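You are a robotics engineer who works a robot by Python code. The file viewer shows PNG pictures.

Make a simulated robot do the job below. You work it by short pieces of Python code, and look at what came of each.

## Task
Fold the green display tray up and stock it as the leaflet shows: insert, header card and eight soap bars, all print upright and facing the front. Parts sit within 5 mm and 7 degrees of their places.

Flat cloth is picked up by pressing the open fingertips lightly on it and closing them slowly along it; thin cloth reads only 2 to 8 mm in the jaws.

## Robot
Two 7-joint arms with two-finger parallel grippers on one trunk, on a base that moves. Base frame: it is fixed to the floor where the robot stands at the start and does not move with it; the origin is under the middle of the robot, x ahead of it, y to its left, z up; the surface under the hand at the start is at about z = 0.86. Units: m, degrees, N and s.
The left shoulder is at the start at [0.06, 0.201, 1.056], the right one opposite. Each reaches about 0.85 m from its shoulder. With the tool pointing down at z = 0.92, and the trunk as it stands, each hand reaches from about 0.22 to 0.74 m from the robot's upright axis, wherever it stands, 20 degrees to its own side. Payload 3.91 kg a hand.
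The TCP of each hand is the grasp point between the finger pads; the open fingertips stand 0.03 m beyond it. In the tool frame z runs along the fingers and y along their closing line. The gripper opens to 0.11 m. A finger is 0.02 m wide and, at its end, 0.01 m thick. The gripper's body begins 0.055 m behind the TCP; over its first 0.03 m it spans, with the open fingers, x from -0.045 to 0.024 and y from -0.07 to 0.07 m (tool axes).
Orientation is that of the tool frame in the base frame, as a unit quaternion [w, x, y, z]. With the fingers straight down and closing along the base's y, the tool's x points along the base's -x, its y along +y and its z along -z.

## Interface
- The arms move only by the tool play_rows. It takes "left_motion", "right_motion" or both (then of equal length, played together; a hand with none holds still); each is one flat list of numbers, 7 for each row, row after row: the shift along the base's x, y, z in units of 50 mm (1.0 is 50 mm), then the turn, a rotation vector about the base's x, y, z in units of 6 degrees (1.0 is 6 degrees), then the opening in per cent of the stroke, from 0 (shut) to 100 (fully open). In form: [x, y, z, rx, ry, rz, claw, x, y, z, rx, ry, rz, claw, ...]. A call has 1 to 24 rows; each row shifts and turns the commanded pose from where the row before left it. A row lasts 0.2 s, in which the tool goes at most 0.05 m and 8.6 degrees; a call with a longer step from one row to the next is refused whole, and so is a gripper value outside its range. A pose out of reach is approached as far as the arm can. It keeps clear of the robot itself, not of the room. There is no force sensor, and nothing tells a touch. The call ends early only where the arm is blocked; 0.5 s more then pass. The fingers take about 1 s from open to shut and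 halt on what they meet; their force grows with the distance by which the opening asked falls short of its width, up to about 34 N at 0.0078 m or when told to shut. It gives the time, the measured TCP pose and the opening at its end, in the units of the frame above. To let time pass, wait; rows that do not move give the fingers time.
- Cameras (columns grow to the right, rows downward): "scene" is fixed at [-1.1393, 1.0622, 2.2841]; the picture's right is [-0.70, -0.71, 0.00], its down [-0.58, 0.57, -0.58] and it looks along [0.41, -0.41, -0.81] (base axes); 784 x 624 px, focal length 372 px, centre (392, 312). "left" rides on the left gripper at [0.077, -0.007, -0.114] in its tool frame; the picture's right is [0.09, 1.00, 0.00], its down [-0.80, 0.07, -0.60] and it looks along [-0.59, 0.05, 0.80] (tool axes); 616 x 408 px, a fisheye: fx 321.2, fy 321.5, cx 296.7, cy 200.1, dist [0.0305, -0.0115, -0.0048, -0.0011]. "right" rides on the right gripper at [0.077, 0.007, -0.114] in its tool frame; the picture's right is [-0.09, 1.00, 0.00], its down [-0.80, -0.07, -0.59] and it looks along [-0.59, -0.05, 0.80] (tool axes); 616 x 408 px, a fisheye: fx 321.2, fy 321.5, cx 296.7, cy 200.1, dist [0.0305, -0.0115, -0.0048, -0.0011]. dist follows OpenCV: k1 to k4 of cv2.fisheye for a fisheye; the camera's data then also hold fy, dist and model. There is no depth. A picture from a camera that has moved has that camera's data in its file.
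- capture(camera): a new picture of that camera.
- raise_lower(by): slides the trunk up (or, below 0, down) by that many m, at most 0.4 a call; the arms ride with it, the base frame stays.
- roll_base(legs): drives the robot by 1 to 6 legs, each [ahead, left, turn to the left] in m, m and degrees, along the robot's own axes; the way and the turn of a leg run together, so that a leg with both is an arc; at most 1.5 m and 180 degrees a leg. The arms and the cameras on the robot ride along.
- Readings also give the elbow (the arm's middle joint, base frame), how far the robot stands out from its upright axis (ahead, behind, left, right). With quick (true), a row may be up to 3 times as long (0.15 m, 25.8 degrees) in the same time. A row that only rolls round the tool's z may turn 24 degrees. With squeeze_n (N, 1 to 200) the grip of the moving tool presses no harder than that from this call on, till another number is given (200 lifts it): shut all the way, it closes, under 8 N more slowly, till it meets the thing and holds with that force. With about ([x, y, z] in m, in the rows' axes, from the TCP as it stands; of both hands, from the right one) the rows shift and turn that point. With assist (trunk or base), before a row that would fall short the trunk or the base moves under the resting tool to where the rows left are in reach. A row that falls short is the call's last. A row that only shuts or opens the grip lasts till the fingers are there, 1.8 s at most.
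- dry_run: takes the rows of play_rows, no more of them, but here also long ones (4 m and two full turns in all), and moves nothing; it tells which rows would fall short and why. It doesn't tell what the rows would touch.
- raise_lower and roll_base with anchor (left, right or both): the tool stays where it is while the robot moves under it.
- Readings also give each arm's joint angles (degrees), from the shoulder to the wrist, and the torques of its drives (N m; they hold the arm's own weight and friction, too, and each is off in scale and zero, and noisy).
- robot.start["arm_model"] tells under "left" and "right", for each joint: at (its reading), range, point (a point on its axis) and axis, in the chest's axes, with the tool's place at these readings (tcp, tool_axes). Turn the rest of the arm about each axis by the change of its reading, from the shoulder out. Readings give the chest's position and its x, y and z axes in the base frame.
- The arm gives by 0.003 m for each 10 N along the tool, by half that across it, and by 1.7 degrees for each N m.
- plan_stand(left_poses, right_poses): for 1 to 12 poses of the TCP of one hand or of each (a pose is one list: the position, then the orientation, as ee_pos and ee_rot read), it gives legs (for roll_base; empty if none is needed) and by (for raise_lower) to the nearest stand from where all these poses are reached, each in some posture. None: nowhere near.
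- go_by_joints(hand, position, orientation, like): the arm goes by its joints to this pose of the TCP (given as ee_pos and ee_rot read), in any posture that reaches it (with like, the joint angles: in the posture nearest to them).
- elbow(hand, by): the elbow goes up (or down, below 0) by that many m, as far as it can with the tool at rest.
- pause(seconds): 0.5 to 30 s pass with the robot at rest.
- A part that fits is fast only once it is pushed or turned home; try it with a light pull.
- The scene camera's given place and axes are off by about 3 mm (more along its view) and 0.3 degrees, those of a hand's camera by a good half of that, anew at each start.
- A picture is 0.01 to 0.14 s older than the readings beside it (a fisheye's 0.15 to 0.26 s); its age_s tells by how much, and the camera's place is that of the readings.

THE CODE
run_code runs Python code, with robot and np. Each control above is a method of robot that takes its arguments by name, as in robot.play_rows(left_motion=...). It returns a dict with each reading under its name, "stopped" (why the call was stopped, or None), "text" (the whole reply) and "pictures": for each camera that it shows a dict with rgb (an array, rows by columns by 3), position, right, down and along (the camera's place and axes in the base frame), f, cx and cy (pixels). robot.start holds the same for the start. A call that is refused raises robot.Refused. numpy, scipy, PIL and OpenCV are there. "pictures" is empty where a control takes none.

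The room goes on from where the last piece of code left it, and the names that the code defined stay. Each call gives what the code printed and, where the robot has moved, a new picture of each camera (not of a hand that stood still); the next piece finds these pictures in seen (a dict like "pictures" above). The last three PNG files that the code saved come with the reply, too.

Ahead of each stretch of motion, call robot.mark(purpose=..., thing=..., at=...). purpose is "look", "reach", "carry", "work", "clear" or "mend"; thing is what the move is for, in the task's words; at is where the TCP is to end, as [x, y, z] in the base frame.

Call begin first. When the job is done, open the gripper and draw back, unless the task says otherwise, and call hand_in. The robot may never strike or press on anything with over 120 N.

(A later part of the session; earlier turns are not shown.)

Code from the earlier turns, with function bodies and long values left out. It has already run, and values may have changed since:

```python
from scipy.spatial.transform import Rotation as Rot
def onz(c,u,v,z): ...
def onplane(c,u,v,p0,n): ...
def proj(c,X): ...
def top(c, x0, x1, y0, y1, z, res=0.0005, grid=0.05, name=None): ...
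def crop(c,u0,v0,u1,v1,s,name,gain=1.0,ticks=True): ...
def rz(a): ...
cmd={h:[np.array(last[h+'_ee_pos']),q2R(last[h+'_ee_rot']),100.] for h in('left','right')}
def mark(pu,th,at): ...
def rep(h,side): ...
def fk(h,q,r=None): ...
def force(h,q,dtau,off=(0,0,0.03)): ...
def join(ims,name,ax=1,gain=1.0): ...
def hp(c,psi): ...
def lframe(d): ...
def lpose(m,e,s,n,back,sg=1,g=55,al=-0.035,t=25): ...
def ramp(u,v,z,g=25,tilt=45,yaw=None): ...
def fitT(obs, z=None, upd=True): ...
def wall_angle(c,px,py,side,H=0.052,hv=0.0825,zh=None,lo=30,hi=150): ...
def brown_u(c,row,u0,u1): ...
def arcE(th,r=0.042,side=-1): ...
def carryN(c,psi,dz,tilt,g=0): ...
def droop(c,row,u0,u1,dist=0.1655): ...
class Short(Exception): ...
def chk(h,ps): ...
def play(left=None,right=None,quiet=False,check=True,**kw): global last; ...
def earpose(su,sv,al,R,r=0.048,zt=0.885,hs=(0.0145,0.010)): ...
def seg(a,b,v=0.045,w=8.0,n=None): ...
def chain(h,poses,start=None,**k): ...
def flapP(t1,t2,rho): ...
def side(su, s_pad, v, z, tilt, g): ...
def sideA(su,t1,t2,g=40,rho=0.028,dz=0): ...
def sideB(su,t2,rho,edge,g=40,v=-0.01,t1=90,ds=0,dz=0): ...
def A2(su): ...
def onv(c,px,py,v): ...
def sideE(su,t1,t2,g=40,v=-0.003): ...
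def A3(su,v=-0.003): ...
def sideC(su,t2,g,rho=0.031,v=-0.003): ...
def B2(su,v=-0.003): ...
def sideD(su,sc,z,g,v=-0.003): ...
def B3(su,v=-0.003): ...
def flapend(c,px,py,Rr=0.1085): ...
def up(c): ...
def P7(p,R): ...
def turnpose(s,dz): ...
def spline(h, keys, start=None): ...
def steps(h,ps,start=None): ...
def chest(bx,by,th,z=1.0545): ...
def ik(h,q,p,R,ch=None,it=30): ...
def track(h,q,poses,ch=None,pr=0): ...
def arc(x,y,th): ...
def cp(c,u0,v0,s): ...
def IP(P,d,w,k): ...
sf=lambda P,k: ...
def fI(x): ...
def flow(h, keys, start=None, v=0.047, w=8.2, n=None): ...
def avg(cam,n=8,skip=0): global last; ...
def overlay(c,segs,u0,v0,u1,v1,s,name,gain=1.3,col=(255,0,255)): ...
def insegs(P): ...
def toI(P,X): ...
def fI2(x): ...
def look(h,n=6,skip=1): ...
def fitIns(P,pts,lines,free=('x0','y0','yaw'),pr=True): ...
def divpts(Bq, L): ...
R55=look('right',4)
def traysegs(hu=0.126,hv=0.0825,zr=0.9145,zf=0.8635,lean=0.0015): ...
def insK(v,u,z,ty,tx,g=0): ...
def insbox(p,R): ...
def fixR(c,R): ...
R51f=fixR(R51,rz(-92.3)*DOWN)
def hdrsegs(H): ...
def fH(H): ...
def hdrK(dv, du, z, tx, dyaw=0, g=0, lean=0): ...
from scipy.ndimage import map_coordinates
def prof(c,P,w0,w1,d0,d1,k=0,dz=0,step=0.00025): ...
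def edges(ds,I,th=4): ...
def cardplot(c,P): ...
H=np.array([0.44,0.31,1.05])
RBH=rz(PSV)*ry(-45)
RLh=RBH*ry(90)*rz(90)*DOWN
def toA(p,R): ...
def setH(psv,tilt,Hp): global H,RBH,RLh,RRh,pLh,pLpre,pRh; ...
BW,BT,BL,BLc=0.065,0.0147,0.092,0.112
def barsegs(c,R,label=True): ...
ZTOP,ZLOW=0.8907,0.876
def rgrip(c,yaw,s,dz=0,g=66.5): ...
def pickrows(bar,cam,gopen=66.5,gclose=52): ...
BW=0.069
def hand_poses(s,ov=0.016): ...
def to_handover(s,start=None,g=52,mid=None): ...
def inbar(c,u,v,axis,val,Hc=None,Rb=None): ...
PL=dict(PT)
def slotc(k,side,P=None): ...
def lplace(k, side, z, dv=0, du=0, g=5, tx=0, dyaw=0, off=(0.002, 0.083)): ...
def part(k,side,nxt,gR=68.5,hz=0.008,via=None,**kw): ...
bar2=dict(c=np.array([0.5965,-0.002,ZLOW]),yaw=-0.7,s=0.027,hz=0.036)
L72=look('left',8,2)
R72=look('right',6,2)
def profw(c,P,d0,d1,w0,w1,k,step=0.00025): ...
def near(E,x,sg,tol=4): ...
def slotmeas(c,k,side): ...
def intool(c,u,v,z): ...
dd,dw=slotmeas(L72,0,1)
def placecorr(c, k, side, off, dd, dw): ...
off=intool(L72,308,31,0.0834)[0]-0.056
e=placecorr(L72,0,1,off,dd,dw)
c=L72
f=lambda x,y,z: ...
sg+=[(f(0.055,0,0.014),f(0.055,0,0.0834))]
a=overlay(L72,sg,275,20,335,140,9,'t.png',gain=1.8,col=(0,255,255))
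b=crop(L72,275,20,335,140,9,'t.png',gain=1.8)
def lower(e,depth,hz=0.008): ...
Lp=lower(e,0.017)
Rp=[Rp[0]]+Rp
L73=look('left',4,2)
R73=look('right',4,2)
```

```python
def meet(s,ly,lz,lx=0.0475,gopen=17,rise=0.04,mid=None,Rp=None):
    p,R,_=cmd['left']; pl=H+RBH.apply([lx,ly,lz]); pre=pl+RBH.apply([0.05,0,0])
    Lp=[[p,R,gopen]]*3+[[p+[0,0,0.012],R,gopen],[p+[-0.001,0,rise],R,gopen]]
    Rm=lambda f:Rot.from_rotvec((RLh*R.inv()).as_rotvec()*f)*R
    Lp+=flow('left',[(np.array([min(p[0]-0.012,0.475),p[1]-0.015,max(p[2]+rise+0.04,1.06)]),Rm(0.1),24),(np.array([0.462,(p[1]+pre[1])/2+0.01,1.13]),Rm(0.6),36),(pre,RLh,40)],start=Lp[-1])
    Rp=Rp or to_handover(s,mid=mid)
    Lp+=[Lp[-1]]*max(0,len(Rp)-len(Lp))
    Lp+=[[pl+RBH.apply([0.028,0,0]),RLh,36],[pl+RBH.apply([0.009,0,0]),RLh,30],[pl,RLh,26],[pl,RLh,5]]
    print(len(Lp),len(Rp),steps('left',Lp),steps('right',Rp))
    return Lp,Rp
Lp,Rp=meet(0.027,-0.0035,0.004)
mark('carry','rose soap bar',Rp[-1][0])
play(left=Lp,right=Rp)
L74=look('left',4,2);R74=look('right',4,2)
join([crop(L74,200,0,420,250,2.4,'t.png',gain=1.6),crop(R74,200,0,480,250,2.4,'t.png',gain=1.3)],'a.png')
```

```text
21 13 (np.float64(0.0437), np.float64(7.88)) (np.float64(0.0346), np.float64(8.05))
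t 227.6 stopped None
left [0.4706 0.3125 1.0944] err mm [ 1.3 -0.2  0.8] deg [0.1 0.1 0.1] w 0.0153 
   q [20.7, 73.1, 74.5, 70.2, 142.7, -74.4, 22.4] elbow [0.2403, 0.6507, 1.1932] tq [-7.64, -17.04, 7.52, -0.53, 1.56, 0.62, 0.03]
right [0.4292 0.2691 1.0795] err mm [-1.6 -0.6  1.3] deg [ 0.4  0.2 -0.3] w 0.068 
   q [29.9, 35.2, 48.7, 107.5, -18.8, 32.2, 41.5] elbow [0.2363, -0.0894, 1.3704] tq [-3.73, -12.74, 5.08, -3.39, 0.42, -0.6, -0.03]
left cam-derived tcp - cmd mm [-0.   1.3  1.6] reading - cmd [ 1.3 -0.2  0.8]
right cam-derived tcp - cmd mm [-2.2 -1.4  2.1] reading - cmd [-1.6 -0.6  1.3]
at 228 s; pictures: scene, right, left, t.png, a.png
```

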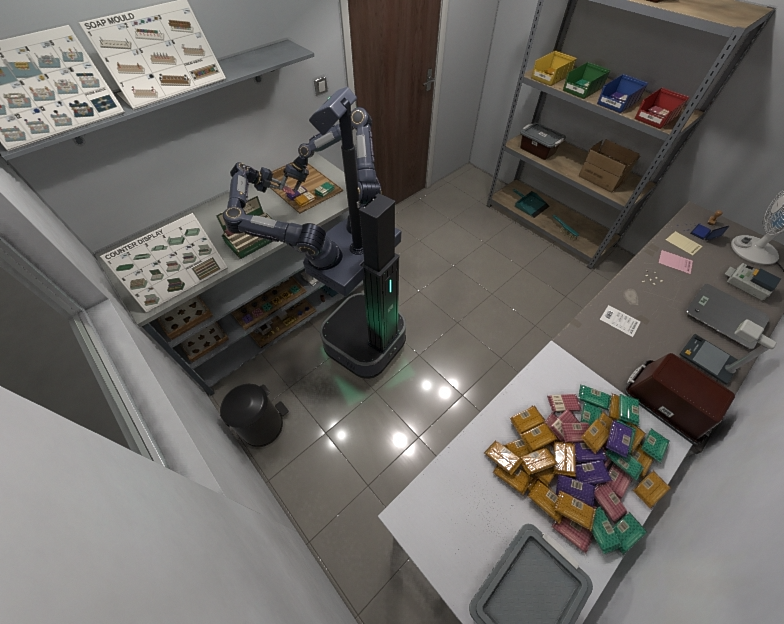

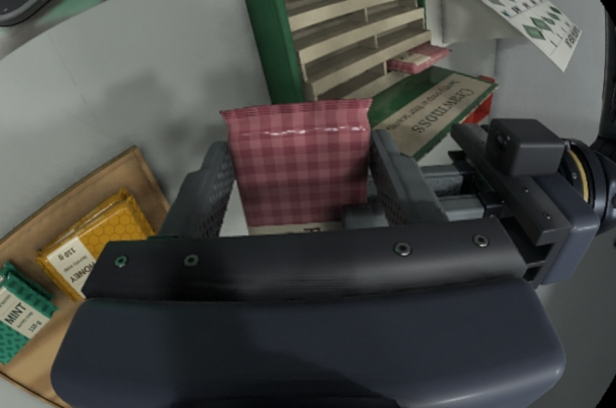

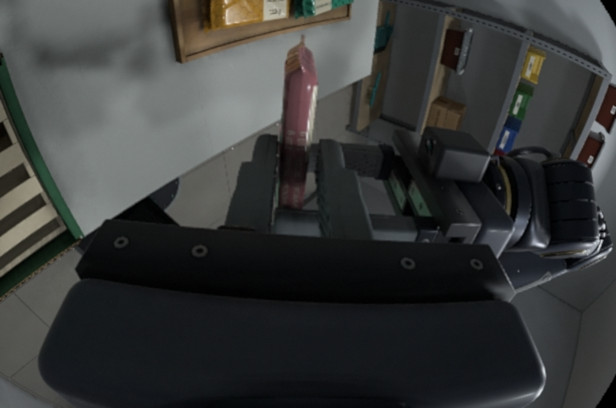

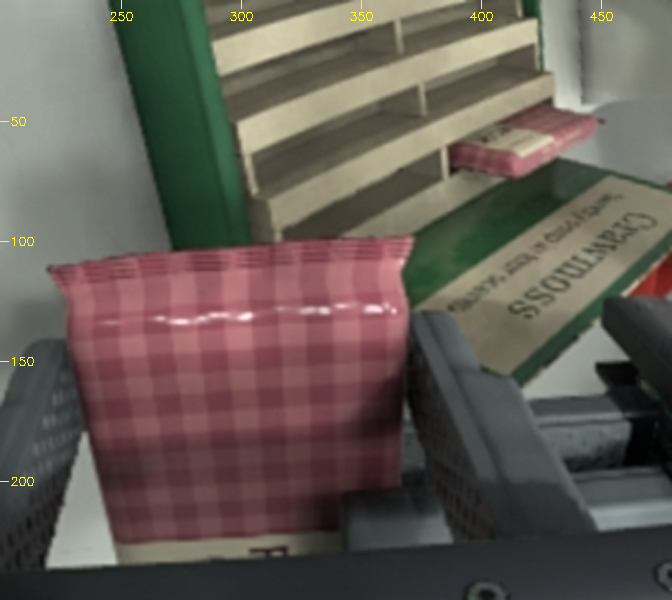

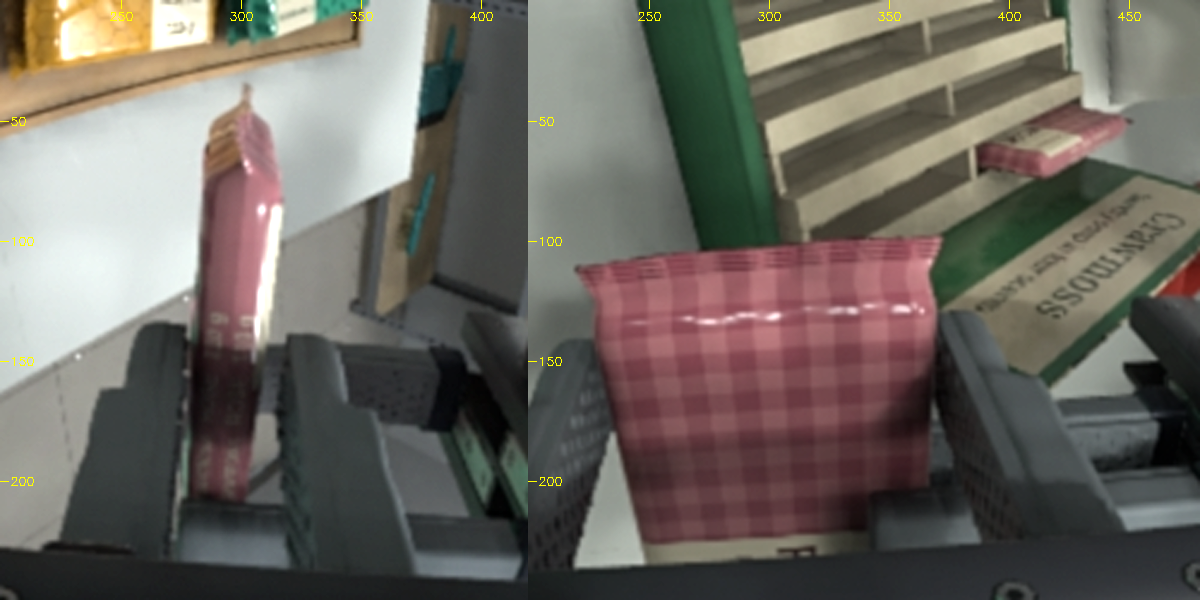

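```python
bar3=dict(c=np.array([0.6005,0.1435,ZTOP]),yaw=-4.0,s=0.027,hz=0.028)
Lp,Rp=part(0,-1,bar3,gR=67.5,off=(-0.001,0.0834),dv=0.0008,du=-0.0015); print(len(Lp),len(Rp),steps('left',Lp),steps('right',Rp))
print(np.round([p[0] for p in Lp],3).tolist())
mark('carry','rose soap bar',lplace(0,-1,-0.02)[0])
play(left=Lp,right=Rp)
L75=look('left',8,2);R75=look('right',6,2)
def barbox(c,off):
    f=lambda x,y,z:c['tcp']+c['R'].apply([x+off,y,z]); sg=[]
    for z in(0.019,0.079):
        q=[f(0.046,0.0079,z),f(0.046,-0.0079,z),f(-0.03,-0.0079,z),f(-0.03,0.0079,z)]; sg+=[(q[i],q[(i+1)%4]) for i in range(4)]
    return sg+[(f(0.056,0,0.014),f(0.056,0,0.0834))]
def views(cl,cr,b,off=-0.001):
    a=overlay(cl,insegs(PL),230,0,400,200,5,'a.png',gain=1.6)
    c=overlay(cl,barbox(cl,off),275,10,335,110,10,'a.png',gain=1.8,col=(0,255,255)); join([a,c],'a.png')
    if b: overlay(cr,barsegs(b['c'],rz(b['yaw'])),130,0,470,250,3.5,'b.png',gain=1.3)
views(L75,R75,bar3)
dd,dw=slotmeas(L75,0,-1)
```

```text
18 16 (np.float64(0.0245), np.float64(7.89)) (np.float64(0.028), np.float64(8.15))
[[0.469, 0.313, 1.094], [0.469, 0.313, 1.094], [0.469, 0.313, 1.094], [0.464, 0.322, 1.101], [0.459, 0.332, 1.107], [0.457, 0.342, 1.111], [0.455, 0.353, 1.113], [0.454, 0.365, 1.114], [0.453, 0.377, 1.115], [0.453, 0.389, 1.115], [0.455, 0.403, 1.113], [0.459, 0.419, 1.105], [0.465, 0.436, 1.093], [0.474, 0.451, 1.077], [0.483, 0.463, 1.057], [0.49, 0.467, 1.038], [0.497, 0.47, 1.018], [0.497, 0.47, 1.018]]
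t 232.1 stopped None
left [0.4988 0.4729 1.0182] err mm [ 1.4  2.6 -0.2] deg [-0.  -0.3  0.1] w 0.0153 
   q [20.0, 69.2, 67.8, 70.6, 103.0, -91.3, -57.3] elbow [0.2376, 0.6504, 1.2155] tq [-5.45, -16.8, 5.81, -2.01, 0.05, 0.02, -0.04]
right [0.6016 0.1709 0.9388] err mm [-0.8  0.5 -2.6] deg [-0.  -0.2 -0.1] w 0.0741 
   q [1.1, 62.5, 5.0, 57.2, -27.7, 63.4, 118.1] elbow [0.3416, 0.0547, 1.2858] tq [-6.23, -19.61, 2.07, -5.19, 0.05, 0.11, 0.0]
left cam-derived tcp - cmd mm [0.5 3.8 0.2] reading - cmd [ 1.4  2.6 -0.2]
right cam-derived tcp - cmd mm [-1.5  1.8 -0. ] reading - cmd [-0.8  0.5 -2.6]
slot edge offsets mm: d [-0.53 -0.8  -0.96] w [-0.79 -0.75]
at 232 s; pictures: scene, right, left, a.png, b.png
```

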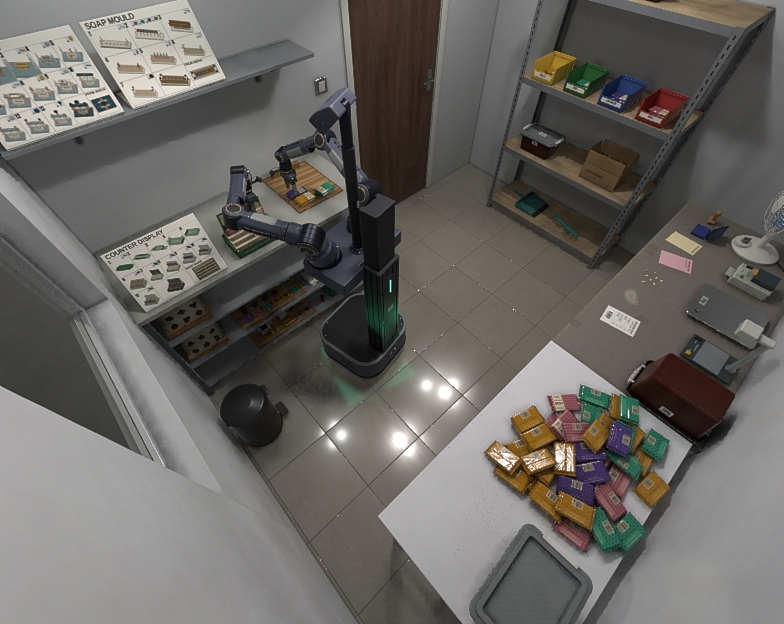

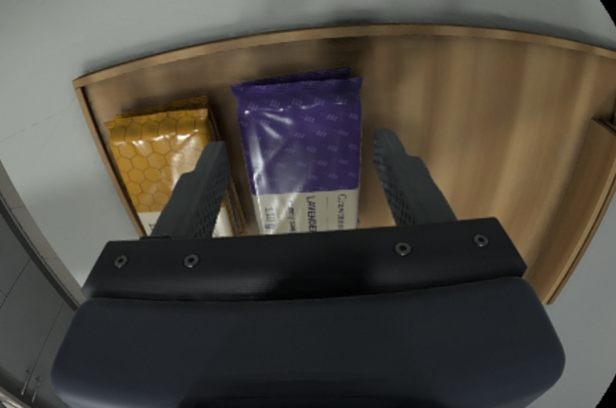

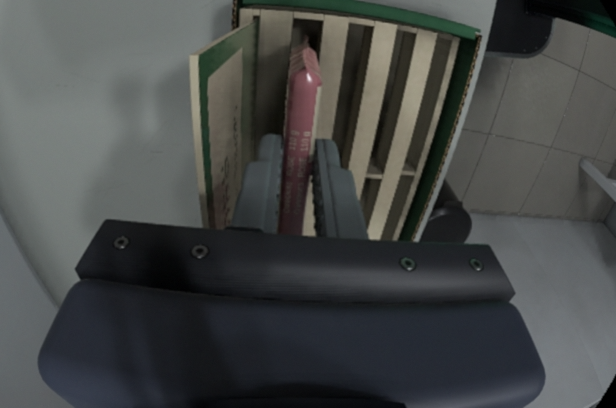

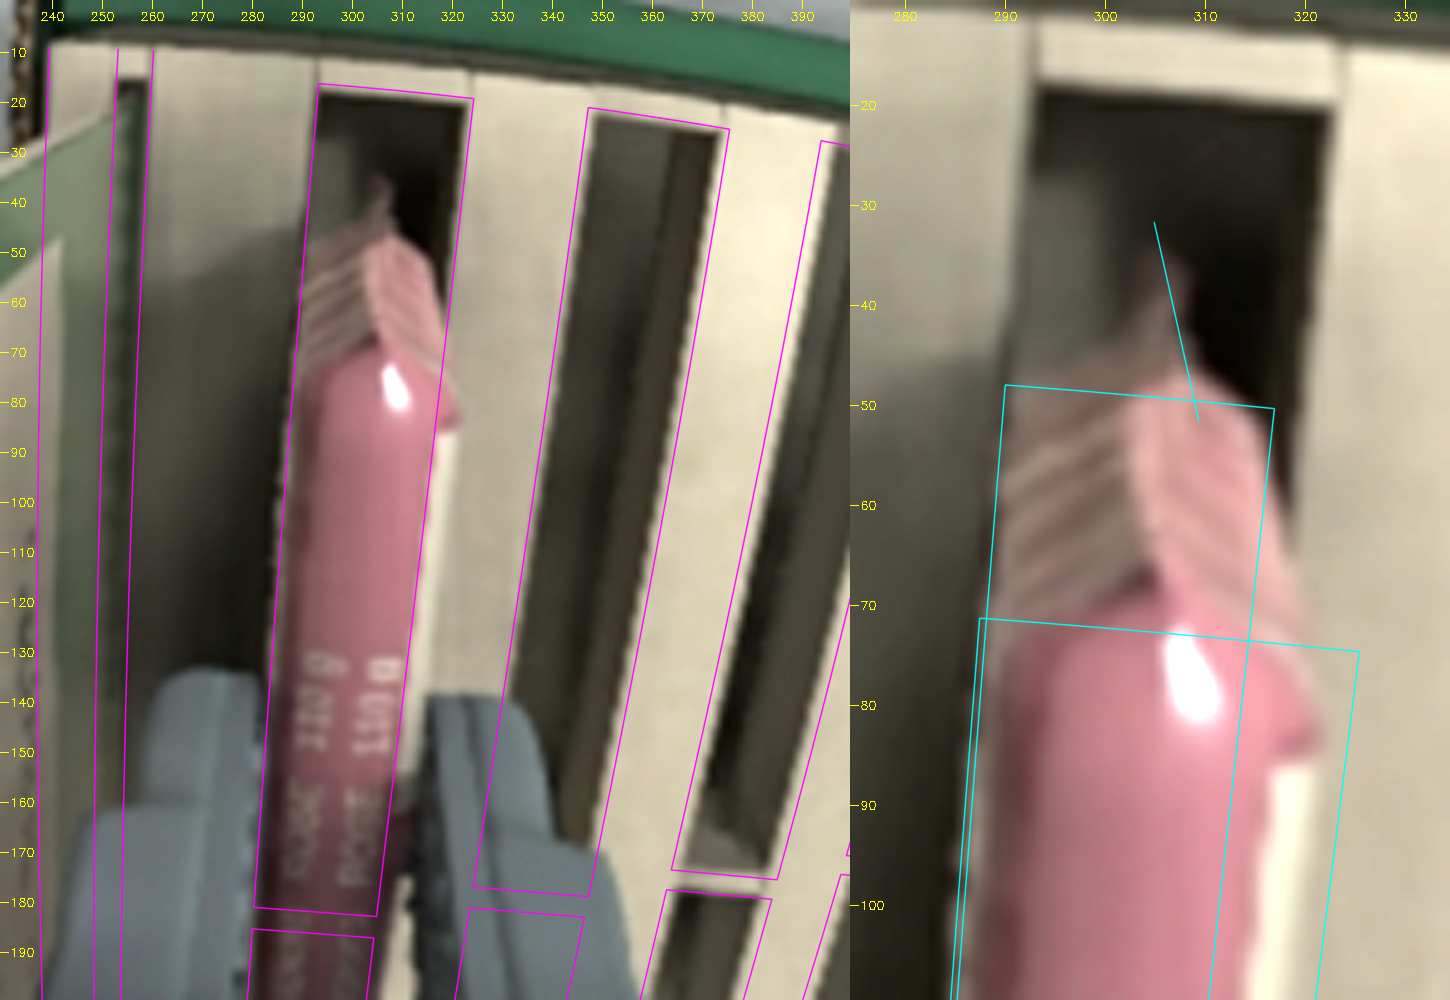

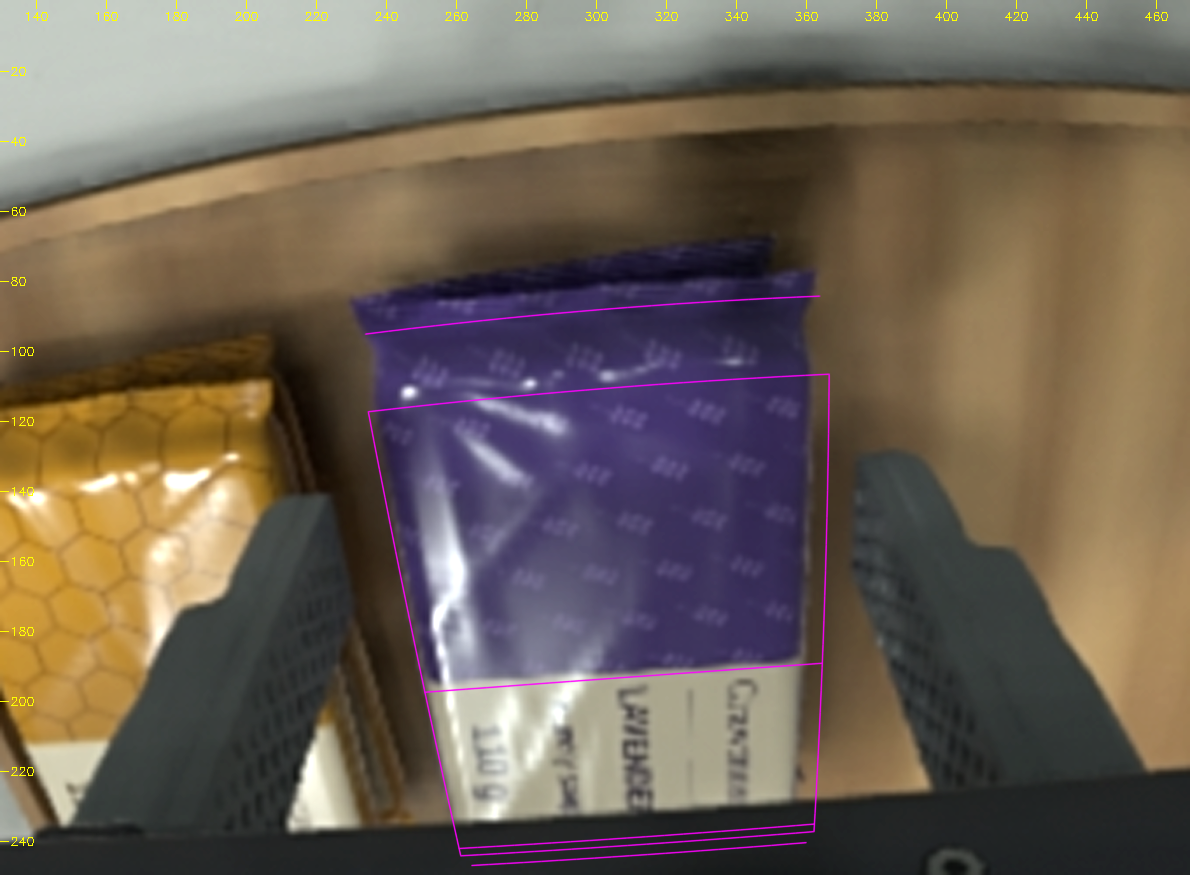

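```python
def barsegs(c,R,label=True):
    f=lambda x,y,z:np.array(c)+R.apply([x,y,z]); o=[]
    q=[f(0.0335,BL/2,0.002),f(-0.0335,BL/2,0.002),f(-0.0335,-BL/2,0.002),f(0.0335,-BL/2,0.002)]; o+=[(q[1],q[2]),(q[3],q[0])]
    o+=[(f(BW/2,s*BLc/2,0),f(-BW/2,s*BLc/2,0)) for s in(1,-1)]
    if label: o+=[(f(0.032,y,BT/2),f(-0.032,y,BT/2)) for y in(-0.008,-0.0455)]
    return o
print(intool(L72,320,76.5,0.019),intool(L75,319,86,0.019),intool(L75,306,35,0.0834))
off=-0.004
e=placecorr(L75,0,-1,off,dd,dw)
bar3['c']=np.array([0.5993,0.1465,ZTOP]); bar3['yaw']=-3.8
overlay(R75,barsegs(bar3['c'],rz(bar3['yaw'])),130,0,470,250,3.5,'b.png',gain=1.3)
Lp=lower(e,0.018)
Rp=pickrows(bar3,R75,gopen=67.5); Rp=[Rp[0]]+Rp
mark('carry','rose soap bar',Lp[-1][0])
play(left=Lp,right=Rp)
L76=look('left',3,2);R76=look('right',3,2)
join([crop(L76,170,0,420,250,2.4,'t.png',gain=1.6),overlay(R76,barsegs(bar3['c'],rz(bar3['yaw'])),170,0,420,250,2.4,'t.png',gain=1.3)],'a.png')
```

```text
[0.0435 0.0056 0.019 ] [0.0398 0.0058 0.019 ] [0.053  0.0009 0.0834]
bar lower edge above mouth 0.0082 correction mm [-1.1 -6.5  0. ]
t 234.0 stopped None
left [0.4971 0.4633 0.9913] err mm [ 0.7 -0.4 -1.1] deg [-0.1 -0.2  0.1] w 0.0153 
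   q [20.2, 71.3, 66.2, 72.0, 101.6, -88.7, -55.8] elbow [0.2421, 0.6501, 1.2062] tq [-5.84, -17.09, 6.04, -1.57, 0.08, 0.05, -0.04]
right [0.6023 0.1702 0.9121] err mm [-0.3 -1.4 -1.3] deg [-0.1 -0.1 -0.3] w 0.0683 
   q [1.6, 65.2, 4.3, 57.0, -27.8, 60.8, 118.2] elbow [0.3505, 0.0626, 1.2699] tq [-6.33, -20.36, 2.2, -4.53, 0.11, 0.03, 0.0]
left cam-derived tcp - cmd mm [-0.   1.7  0.5] reading - cmd [ 0.7 -0.4 -1.1]
right cam-derived tcp - cmd mm [-1.2 -0.5  0.6] reading - cmd [-0.3 -1.4 -1.3]
at 234 s; pictures: scene, right, left, b.png, t.png, a.png
```

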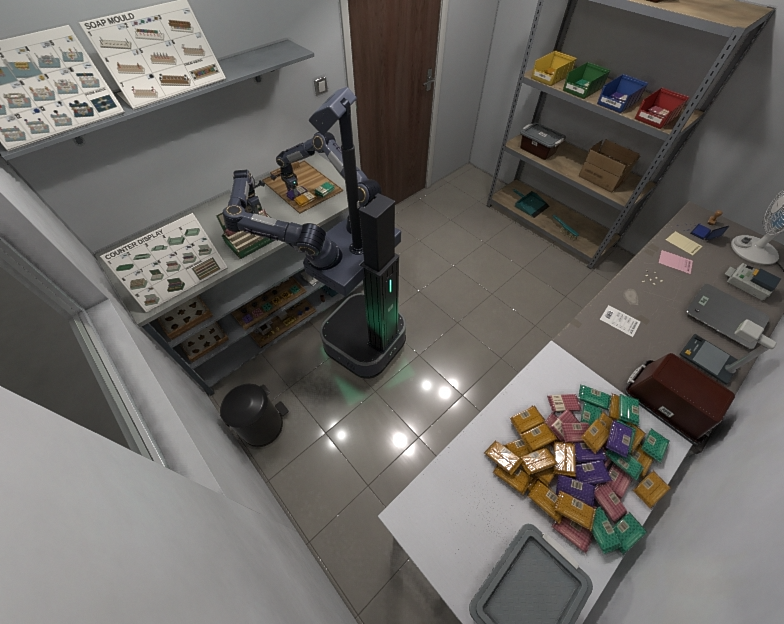

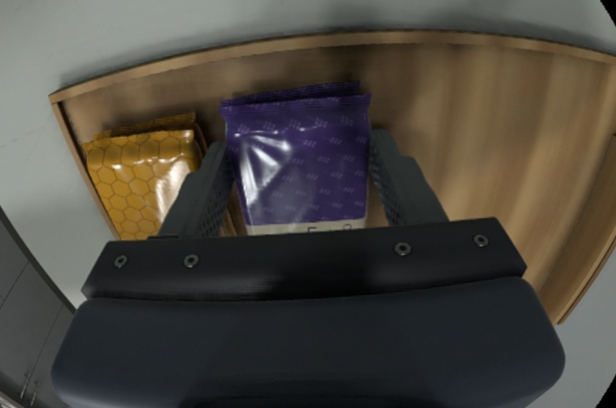

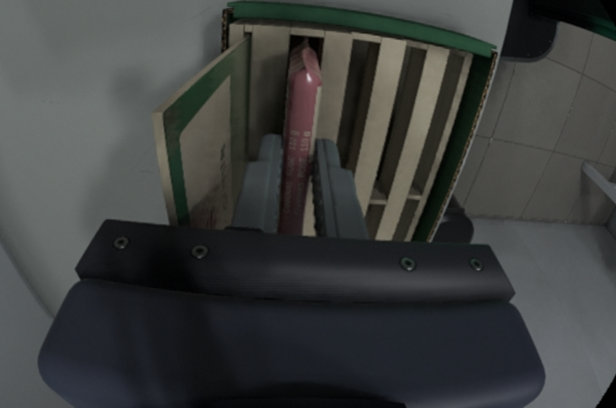

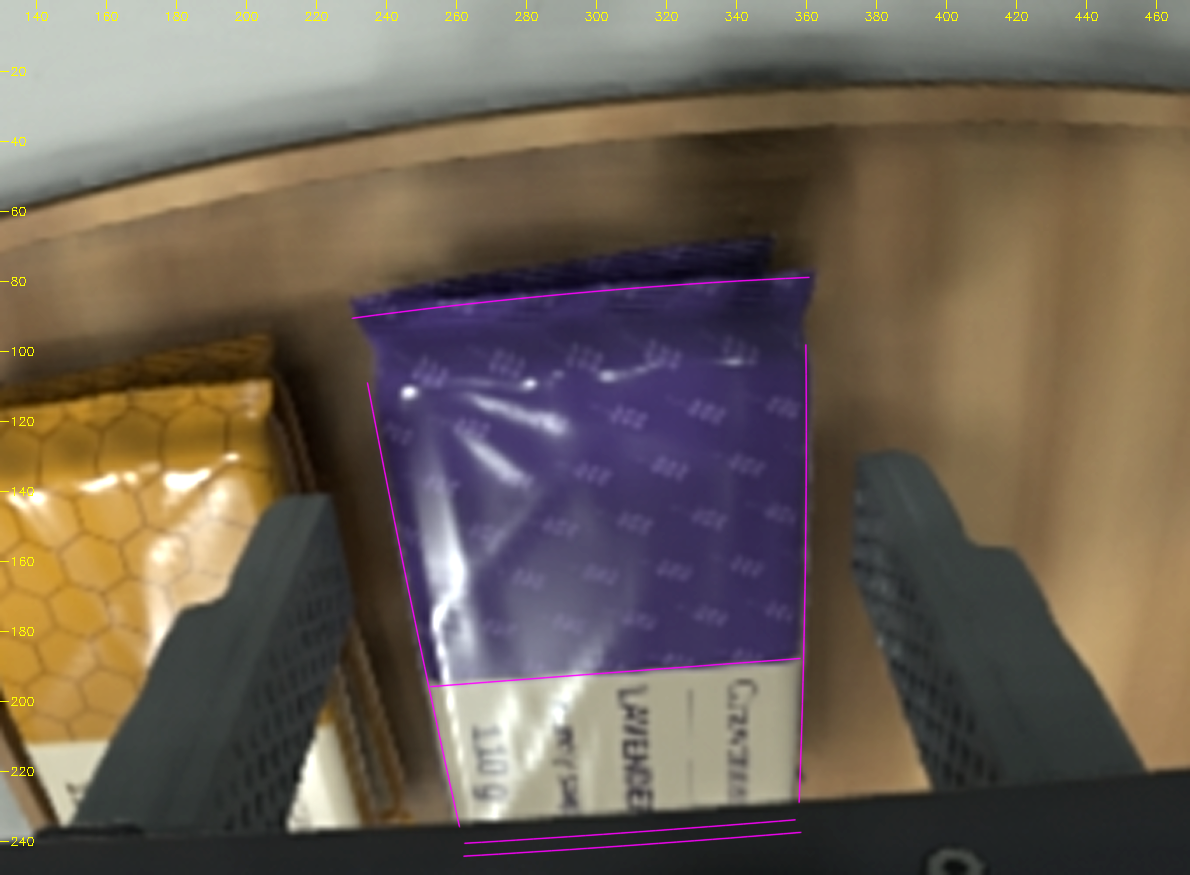

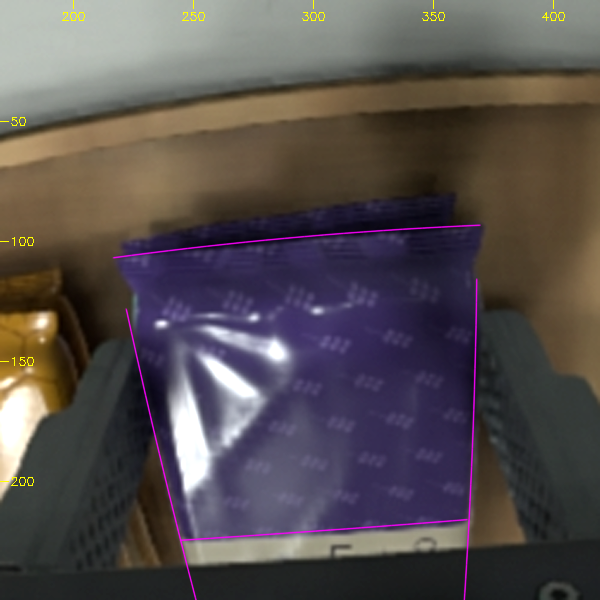

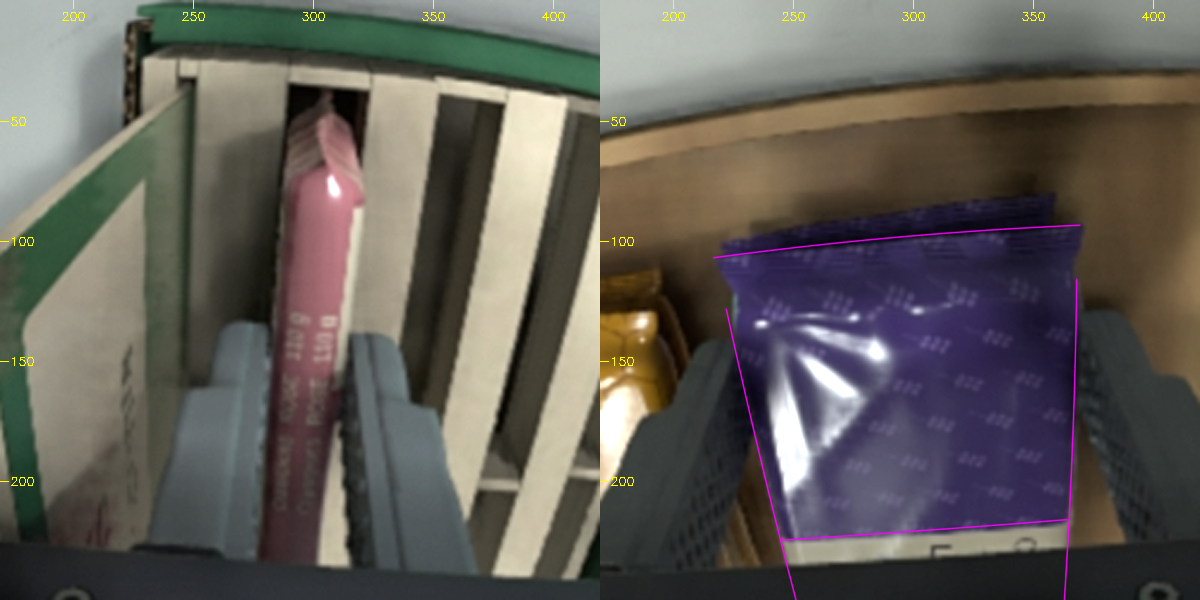

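```python
p,R,g=cmd['left']; p2=p+[0,0.003,0]
sv=list(cmd['left']); cmd['left']=[p2,R,g]
Lp,Rp=meet(0.027,-0.004,0.0025); cmd['left']=sv
Lp=[[p2,R,g]]+Lp
mark('carry','lavender soap bar',Rp[-1][0])
play(left=Lp,right=Rp)
L77=look('left',3,3);R77=look('right',4,2)
join([crop(L77,200,0,420,250,2.4,'t.png',gain=1.6),crop(R77,200,0,480,250,2.4,'t.png',gain=1.3)],'a.png')
top(R77,0.45,0.67,-0.09,0.23,0.8834,0.0004,0.02,'b.png')
```

```text
21 14 (np.float64(0.0421), np.float64(7.85)) (np.float64(0.0287), np.float64(7.6))
t 239.3 stopped None
left [0.4702 0.3126 1.094 ] err mm [ 0.2 -1.   1.6] deg [-0.1  0.5  0.2] w 0.0154 
   q [20.8, 73.1, 74.4, 70.3, 142.9, -74.5, 22.5] elbow [0.2445, 0.6492, 1.1918] tq [-4.34, -15.53, 5.59, -1.63, 0.33, 0.22, -0.06]
right [0.4294 0.2688 1.0791] err mm [-1.4 -0.9  0.9] deg [0.2 0.2 0.1] w 0.0682 
   q [30.5, 36.2, 50.2, 107.0, -21.1, 32.9, 43.2] elbow [0.2366, -0.0933, 1.3621] tq [-4.39, -13.67, 5.01, -4.68, 0.32, -0.46, 0.09]
left cam-derived tcp - cmd mm [0.9 0.6 1.1] reading - cmd [ 0.2 -1.   1.6]
right cam-derived tcp - cmd mm [-1.9  0.9  0.4] reading - cmd [-1.4 -0.9  0.9]
at 239 s; pictures: scene, right, left, t.png, a.png, b.png
```

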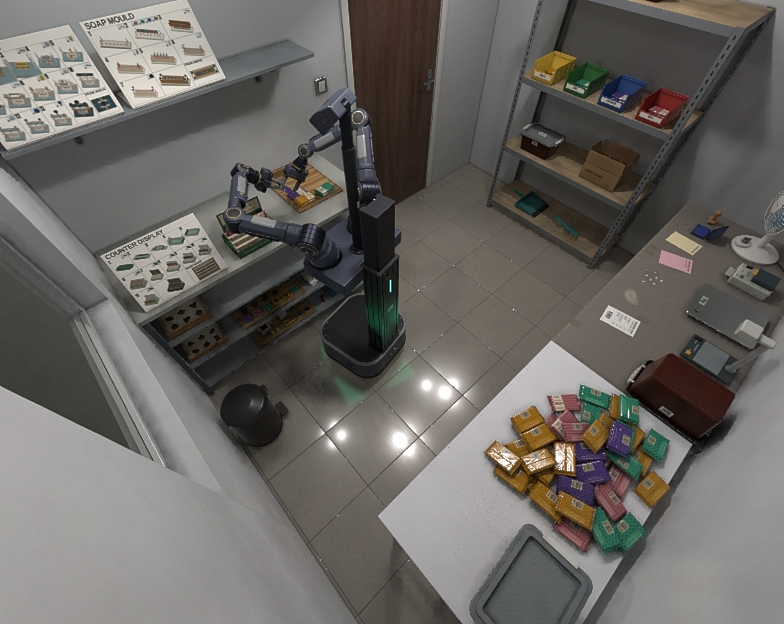

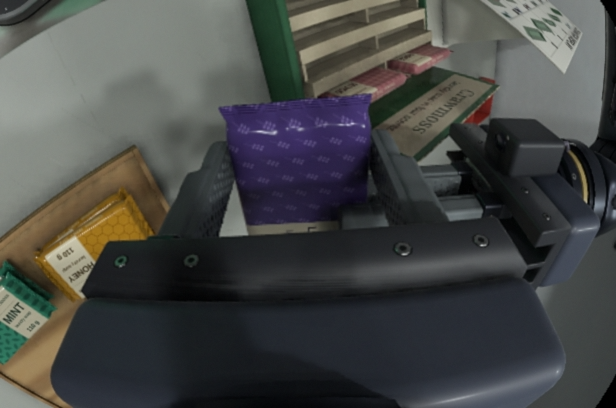

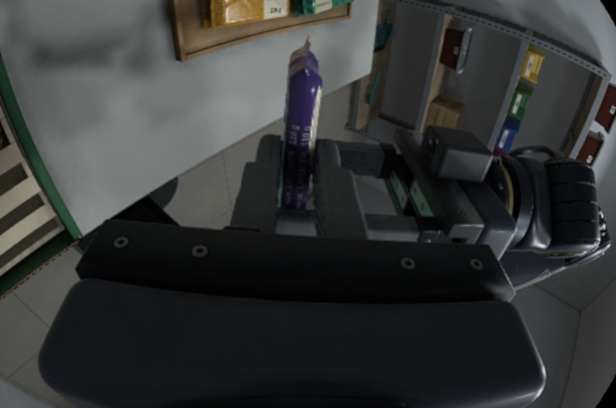

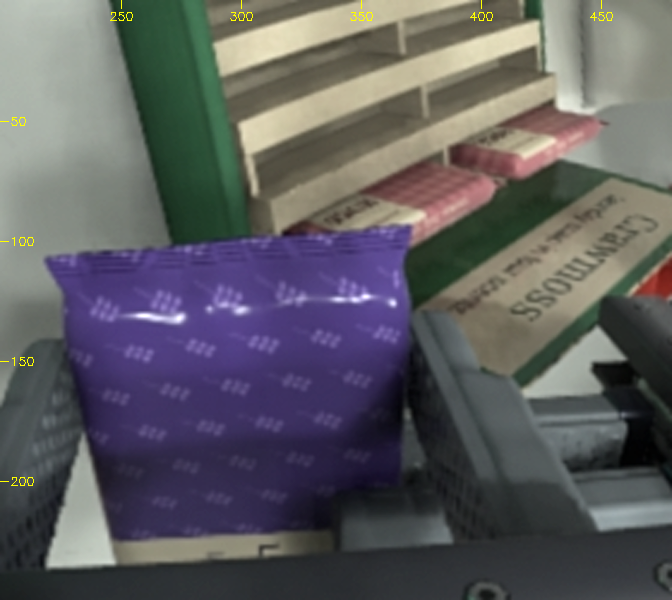

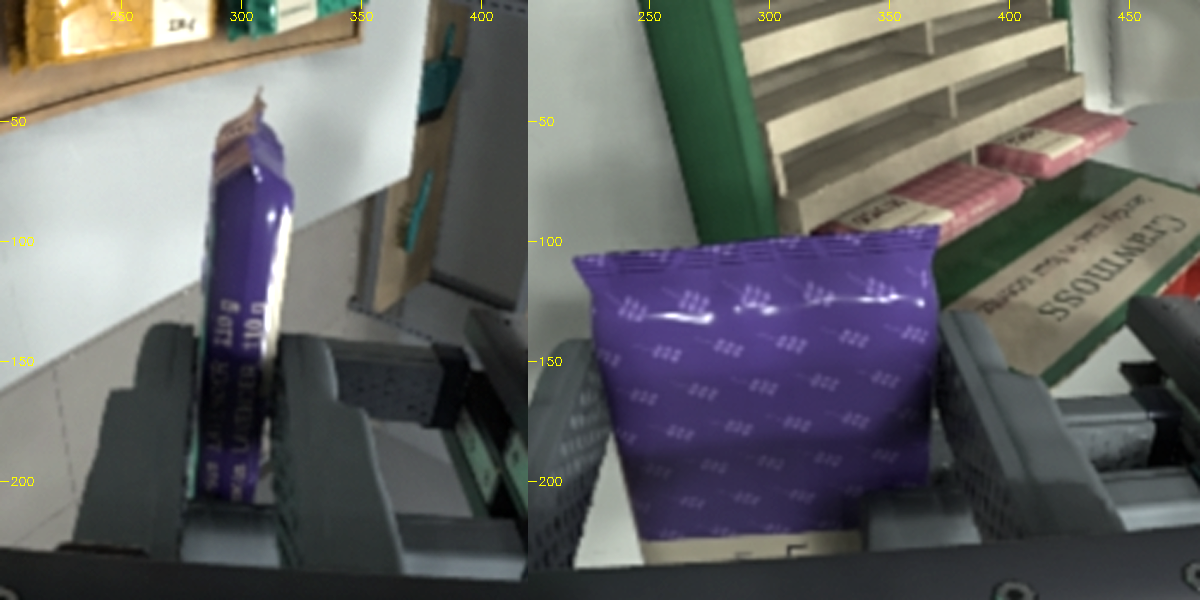

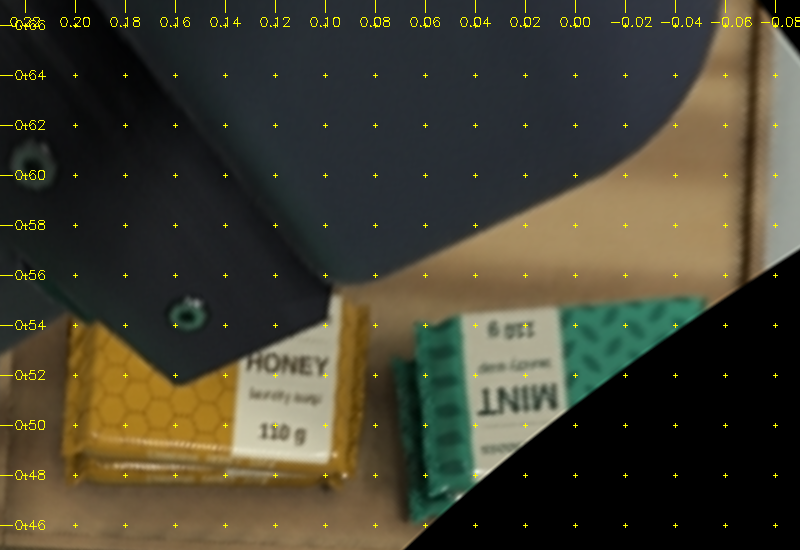

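```python
a=onz(R76,221,100,ZLOW);b=onz(R76,359,80,ZLOW);c_=onz(R55,150,111,ZLOW);print(a,b,c_)
yw=np.degrees(np.arctan2(*( (b-a)[[1,0]]))); print(yw,np.degrees(np.arctan2(-(b-c_)[0],(b-c_)[1])))
yw=-1.0
bar4=dict(c=(a+b)/2+rz(yw).apply([0,-0.056,0]),yaw=yw,s=0.027,hz=0.036); print(bar4)
Lp,Rp=part(1,1,bar4,gR=67.5,off=(-0.004,0.0825),dv=0.0005,du=-0.0025); print(len(Lp),len(Rp),steps('left',Lp),steps('right',Rp))
mark('carry','lavender soap bar',lplace(1,1,-0.025)[0])
play(left=Lp,right=Rp)
L78=look('left',8,2);R78=look('right',6,2)
views(L78,R78,bar4,-0.004)
dd,dw=slotmeas(L78,1,1)
```

```text
[0.5672 0.2031 0.876 ] [0.6355 0.2024 0.876 ] [0.6351 0.0881 0.876 ]
-0.6172126671484333 -0.20763985634064025
{'c': array([0.6004, 0.1468, 0.876 ]), 'yaw': -1.0, 's': 0.027, 'hz': 0.036}
18 16 (np.float64(0.0367), np.float64(7.89)) (np.float64(0.028), np.float64(7.95))
t 243.7 stopped None
left [0.4684 0.5984 1.006 ] err mm [ 0.   1.  -0.7] deg [-0.1  0.1 -0. ] w 0.0154 
   q [35.7, 64.1, 68.5, 74.1, 104.0, -88.9, -70.2] elbow [0.1766, 0.7172, 1.2187] tq [-5.26, -17.36, 6.16, -1.7, 0.1, 0.07, 0.0]
right [0.6001 0.174  0.9347] err mm [-0.7  0.2  0. ] deg [-0.1 -0.2 -0.3] w 0.0742 
   q [1.9, 62.9, 7.1, 57.8, -30.0, 63.1, 116.9] elbow [0.345, 0.0504, 1.2842] tq [-6.55, -20.23, 2.32, -4.74, 0.0, 0.01, 0.01]
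left cam-derived tcp - cmd mm [ 0.6  2.9 -0.7] reading - cmd [ 0.   1.  -0.7]
right cam-derived tcp - cmd mm [-1.3  1.1  1.3] reading - cmd [-0.7  0.2  0. ]
slot edge offsets mm: d [-0.95 -1.24 -1.2 ] w [-0.26 -0.23]
at 244 s; pictures: scene, right, left, a.png, b.png
```

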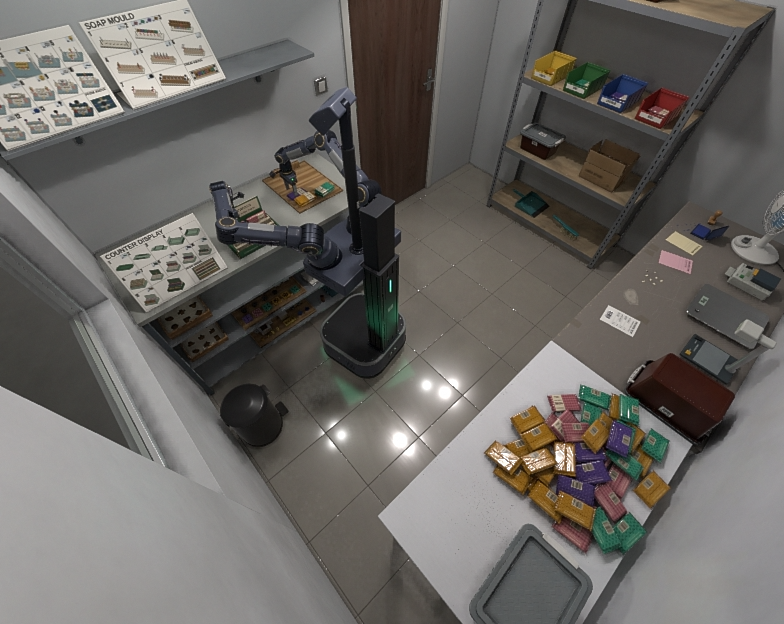

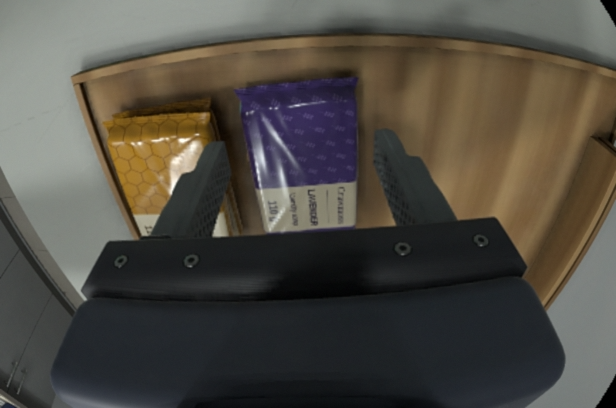

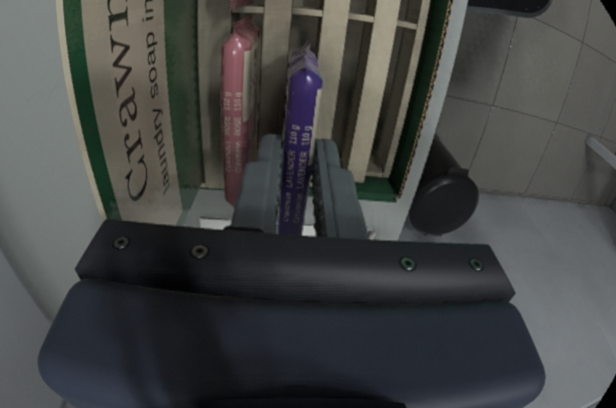

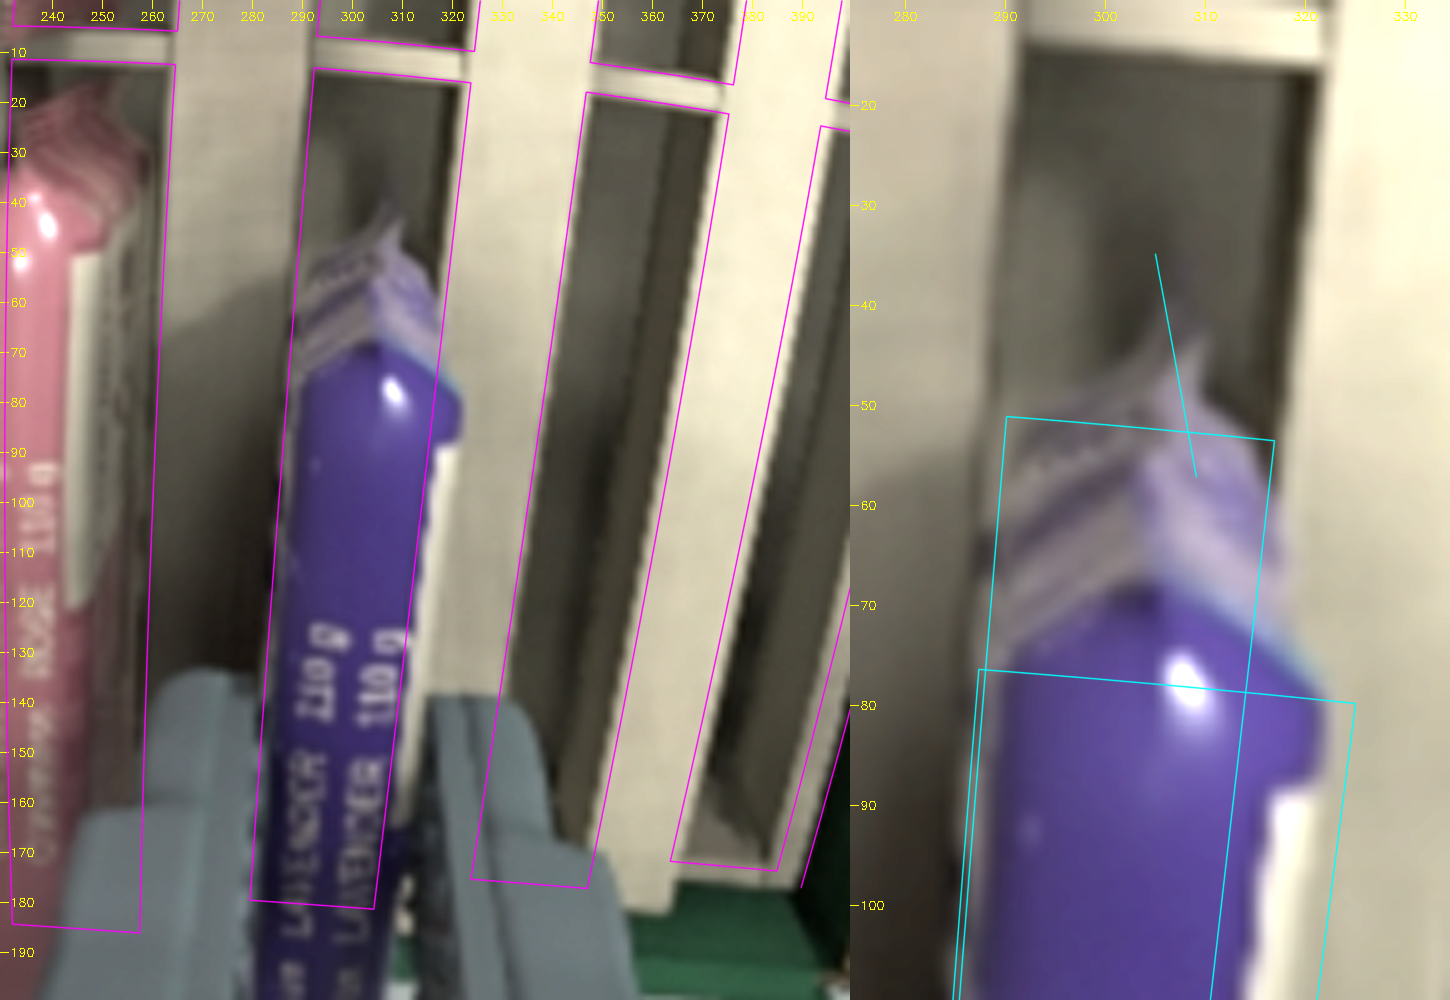

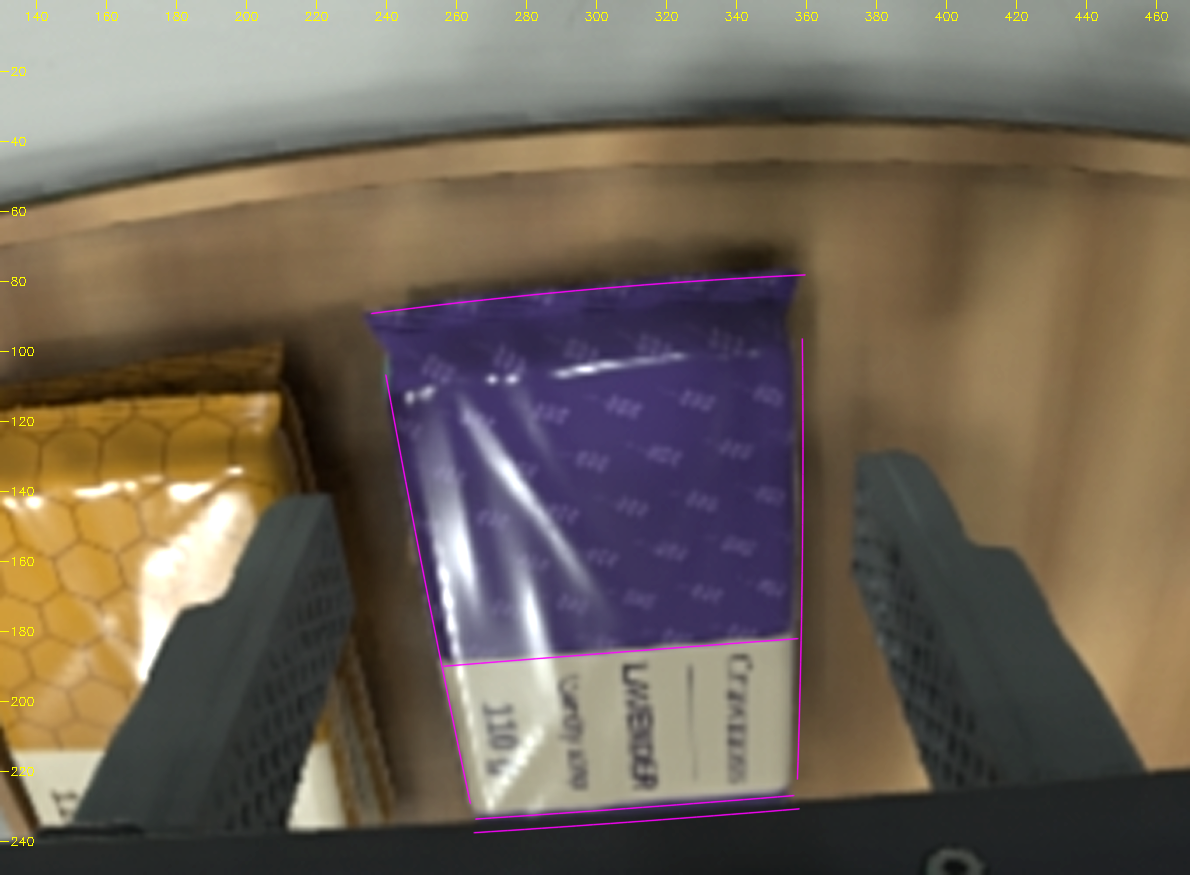

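```python
top(R78,0.53,0.59,0.09,0.215,0.8907,0.00012,0.01,'a.png')
im=top(R51f,0.53,0.59,0.09,0.215,0.8907,0.00012,0.01); im2=top(R78,0.53,0.59,0.09,0.215,0.8907,0.00012,0.01); im3=top(R78,0.53,0.59,0.09,0.215,0.876,0.00012,0.01)
join([im,im2,im3],'a.png',ax=0,gain=1.7)
```

```text
at 244 s; pictures: a.png
```

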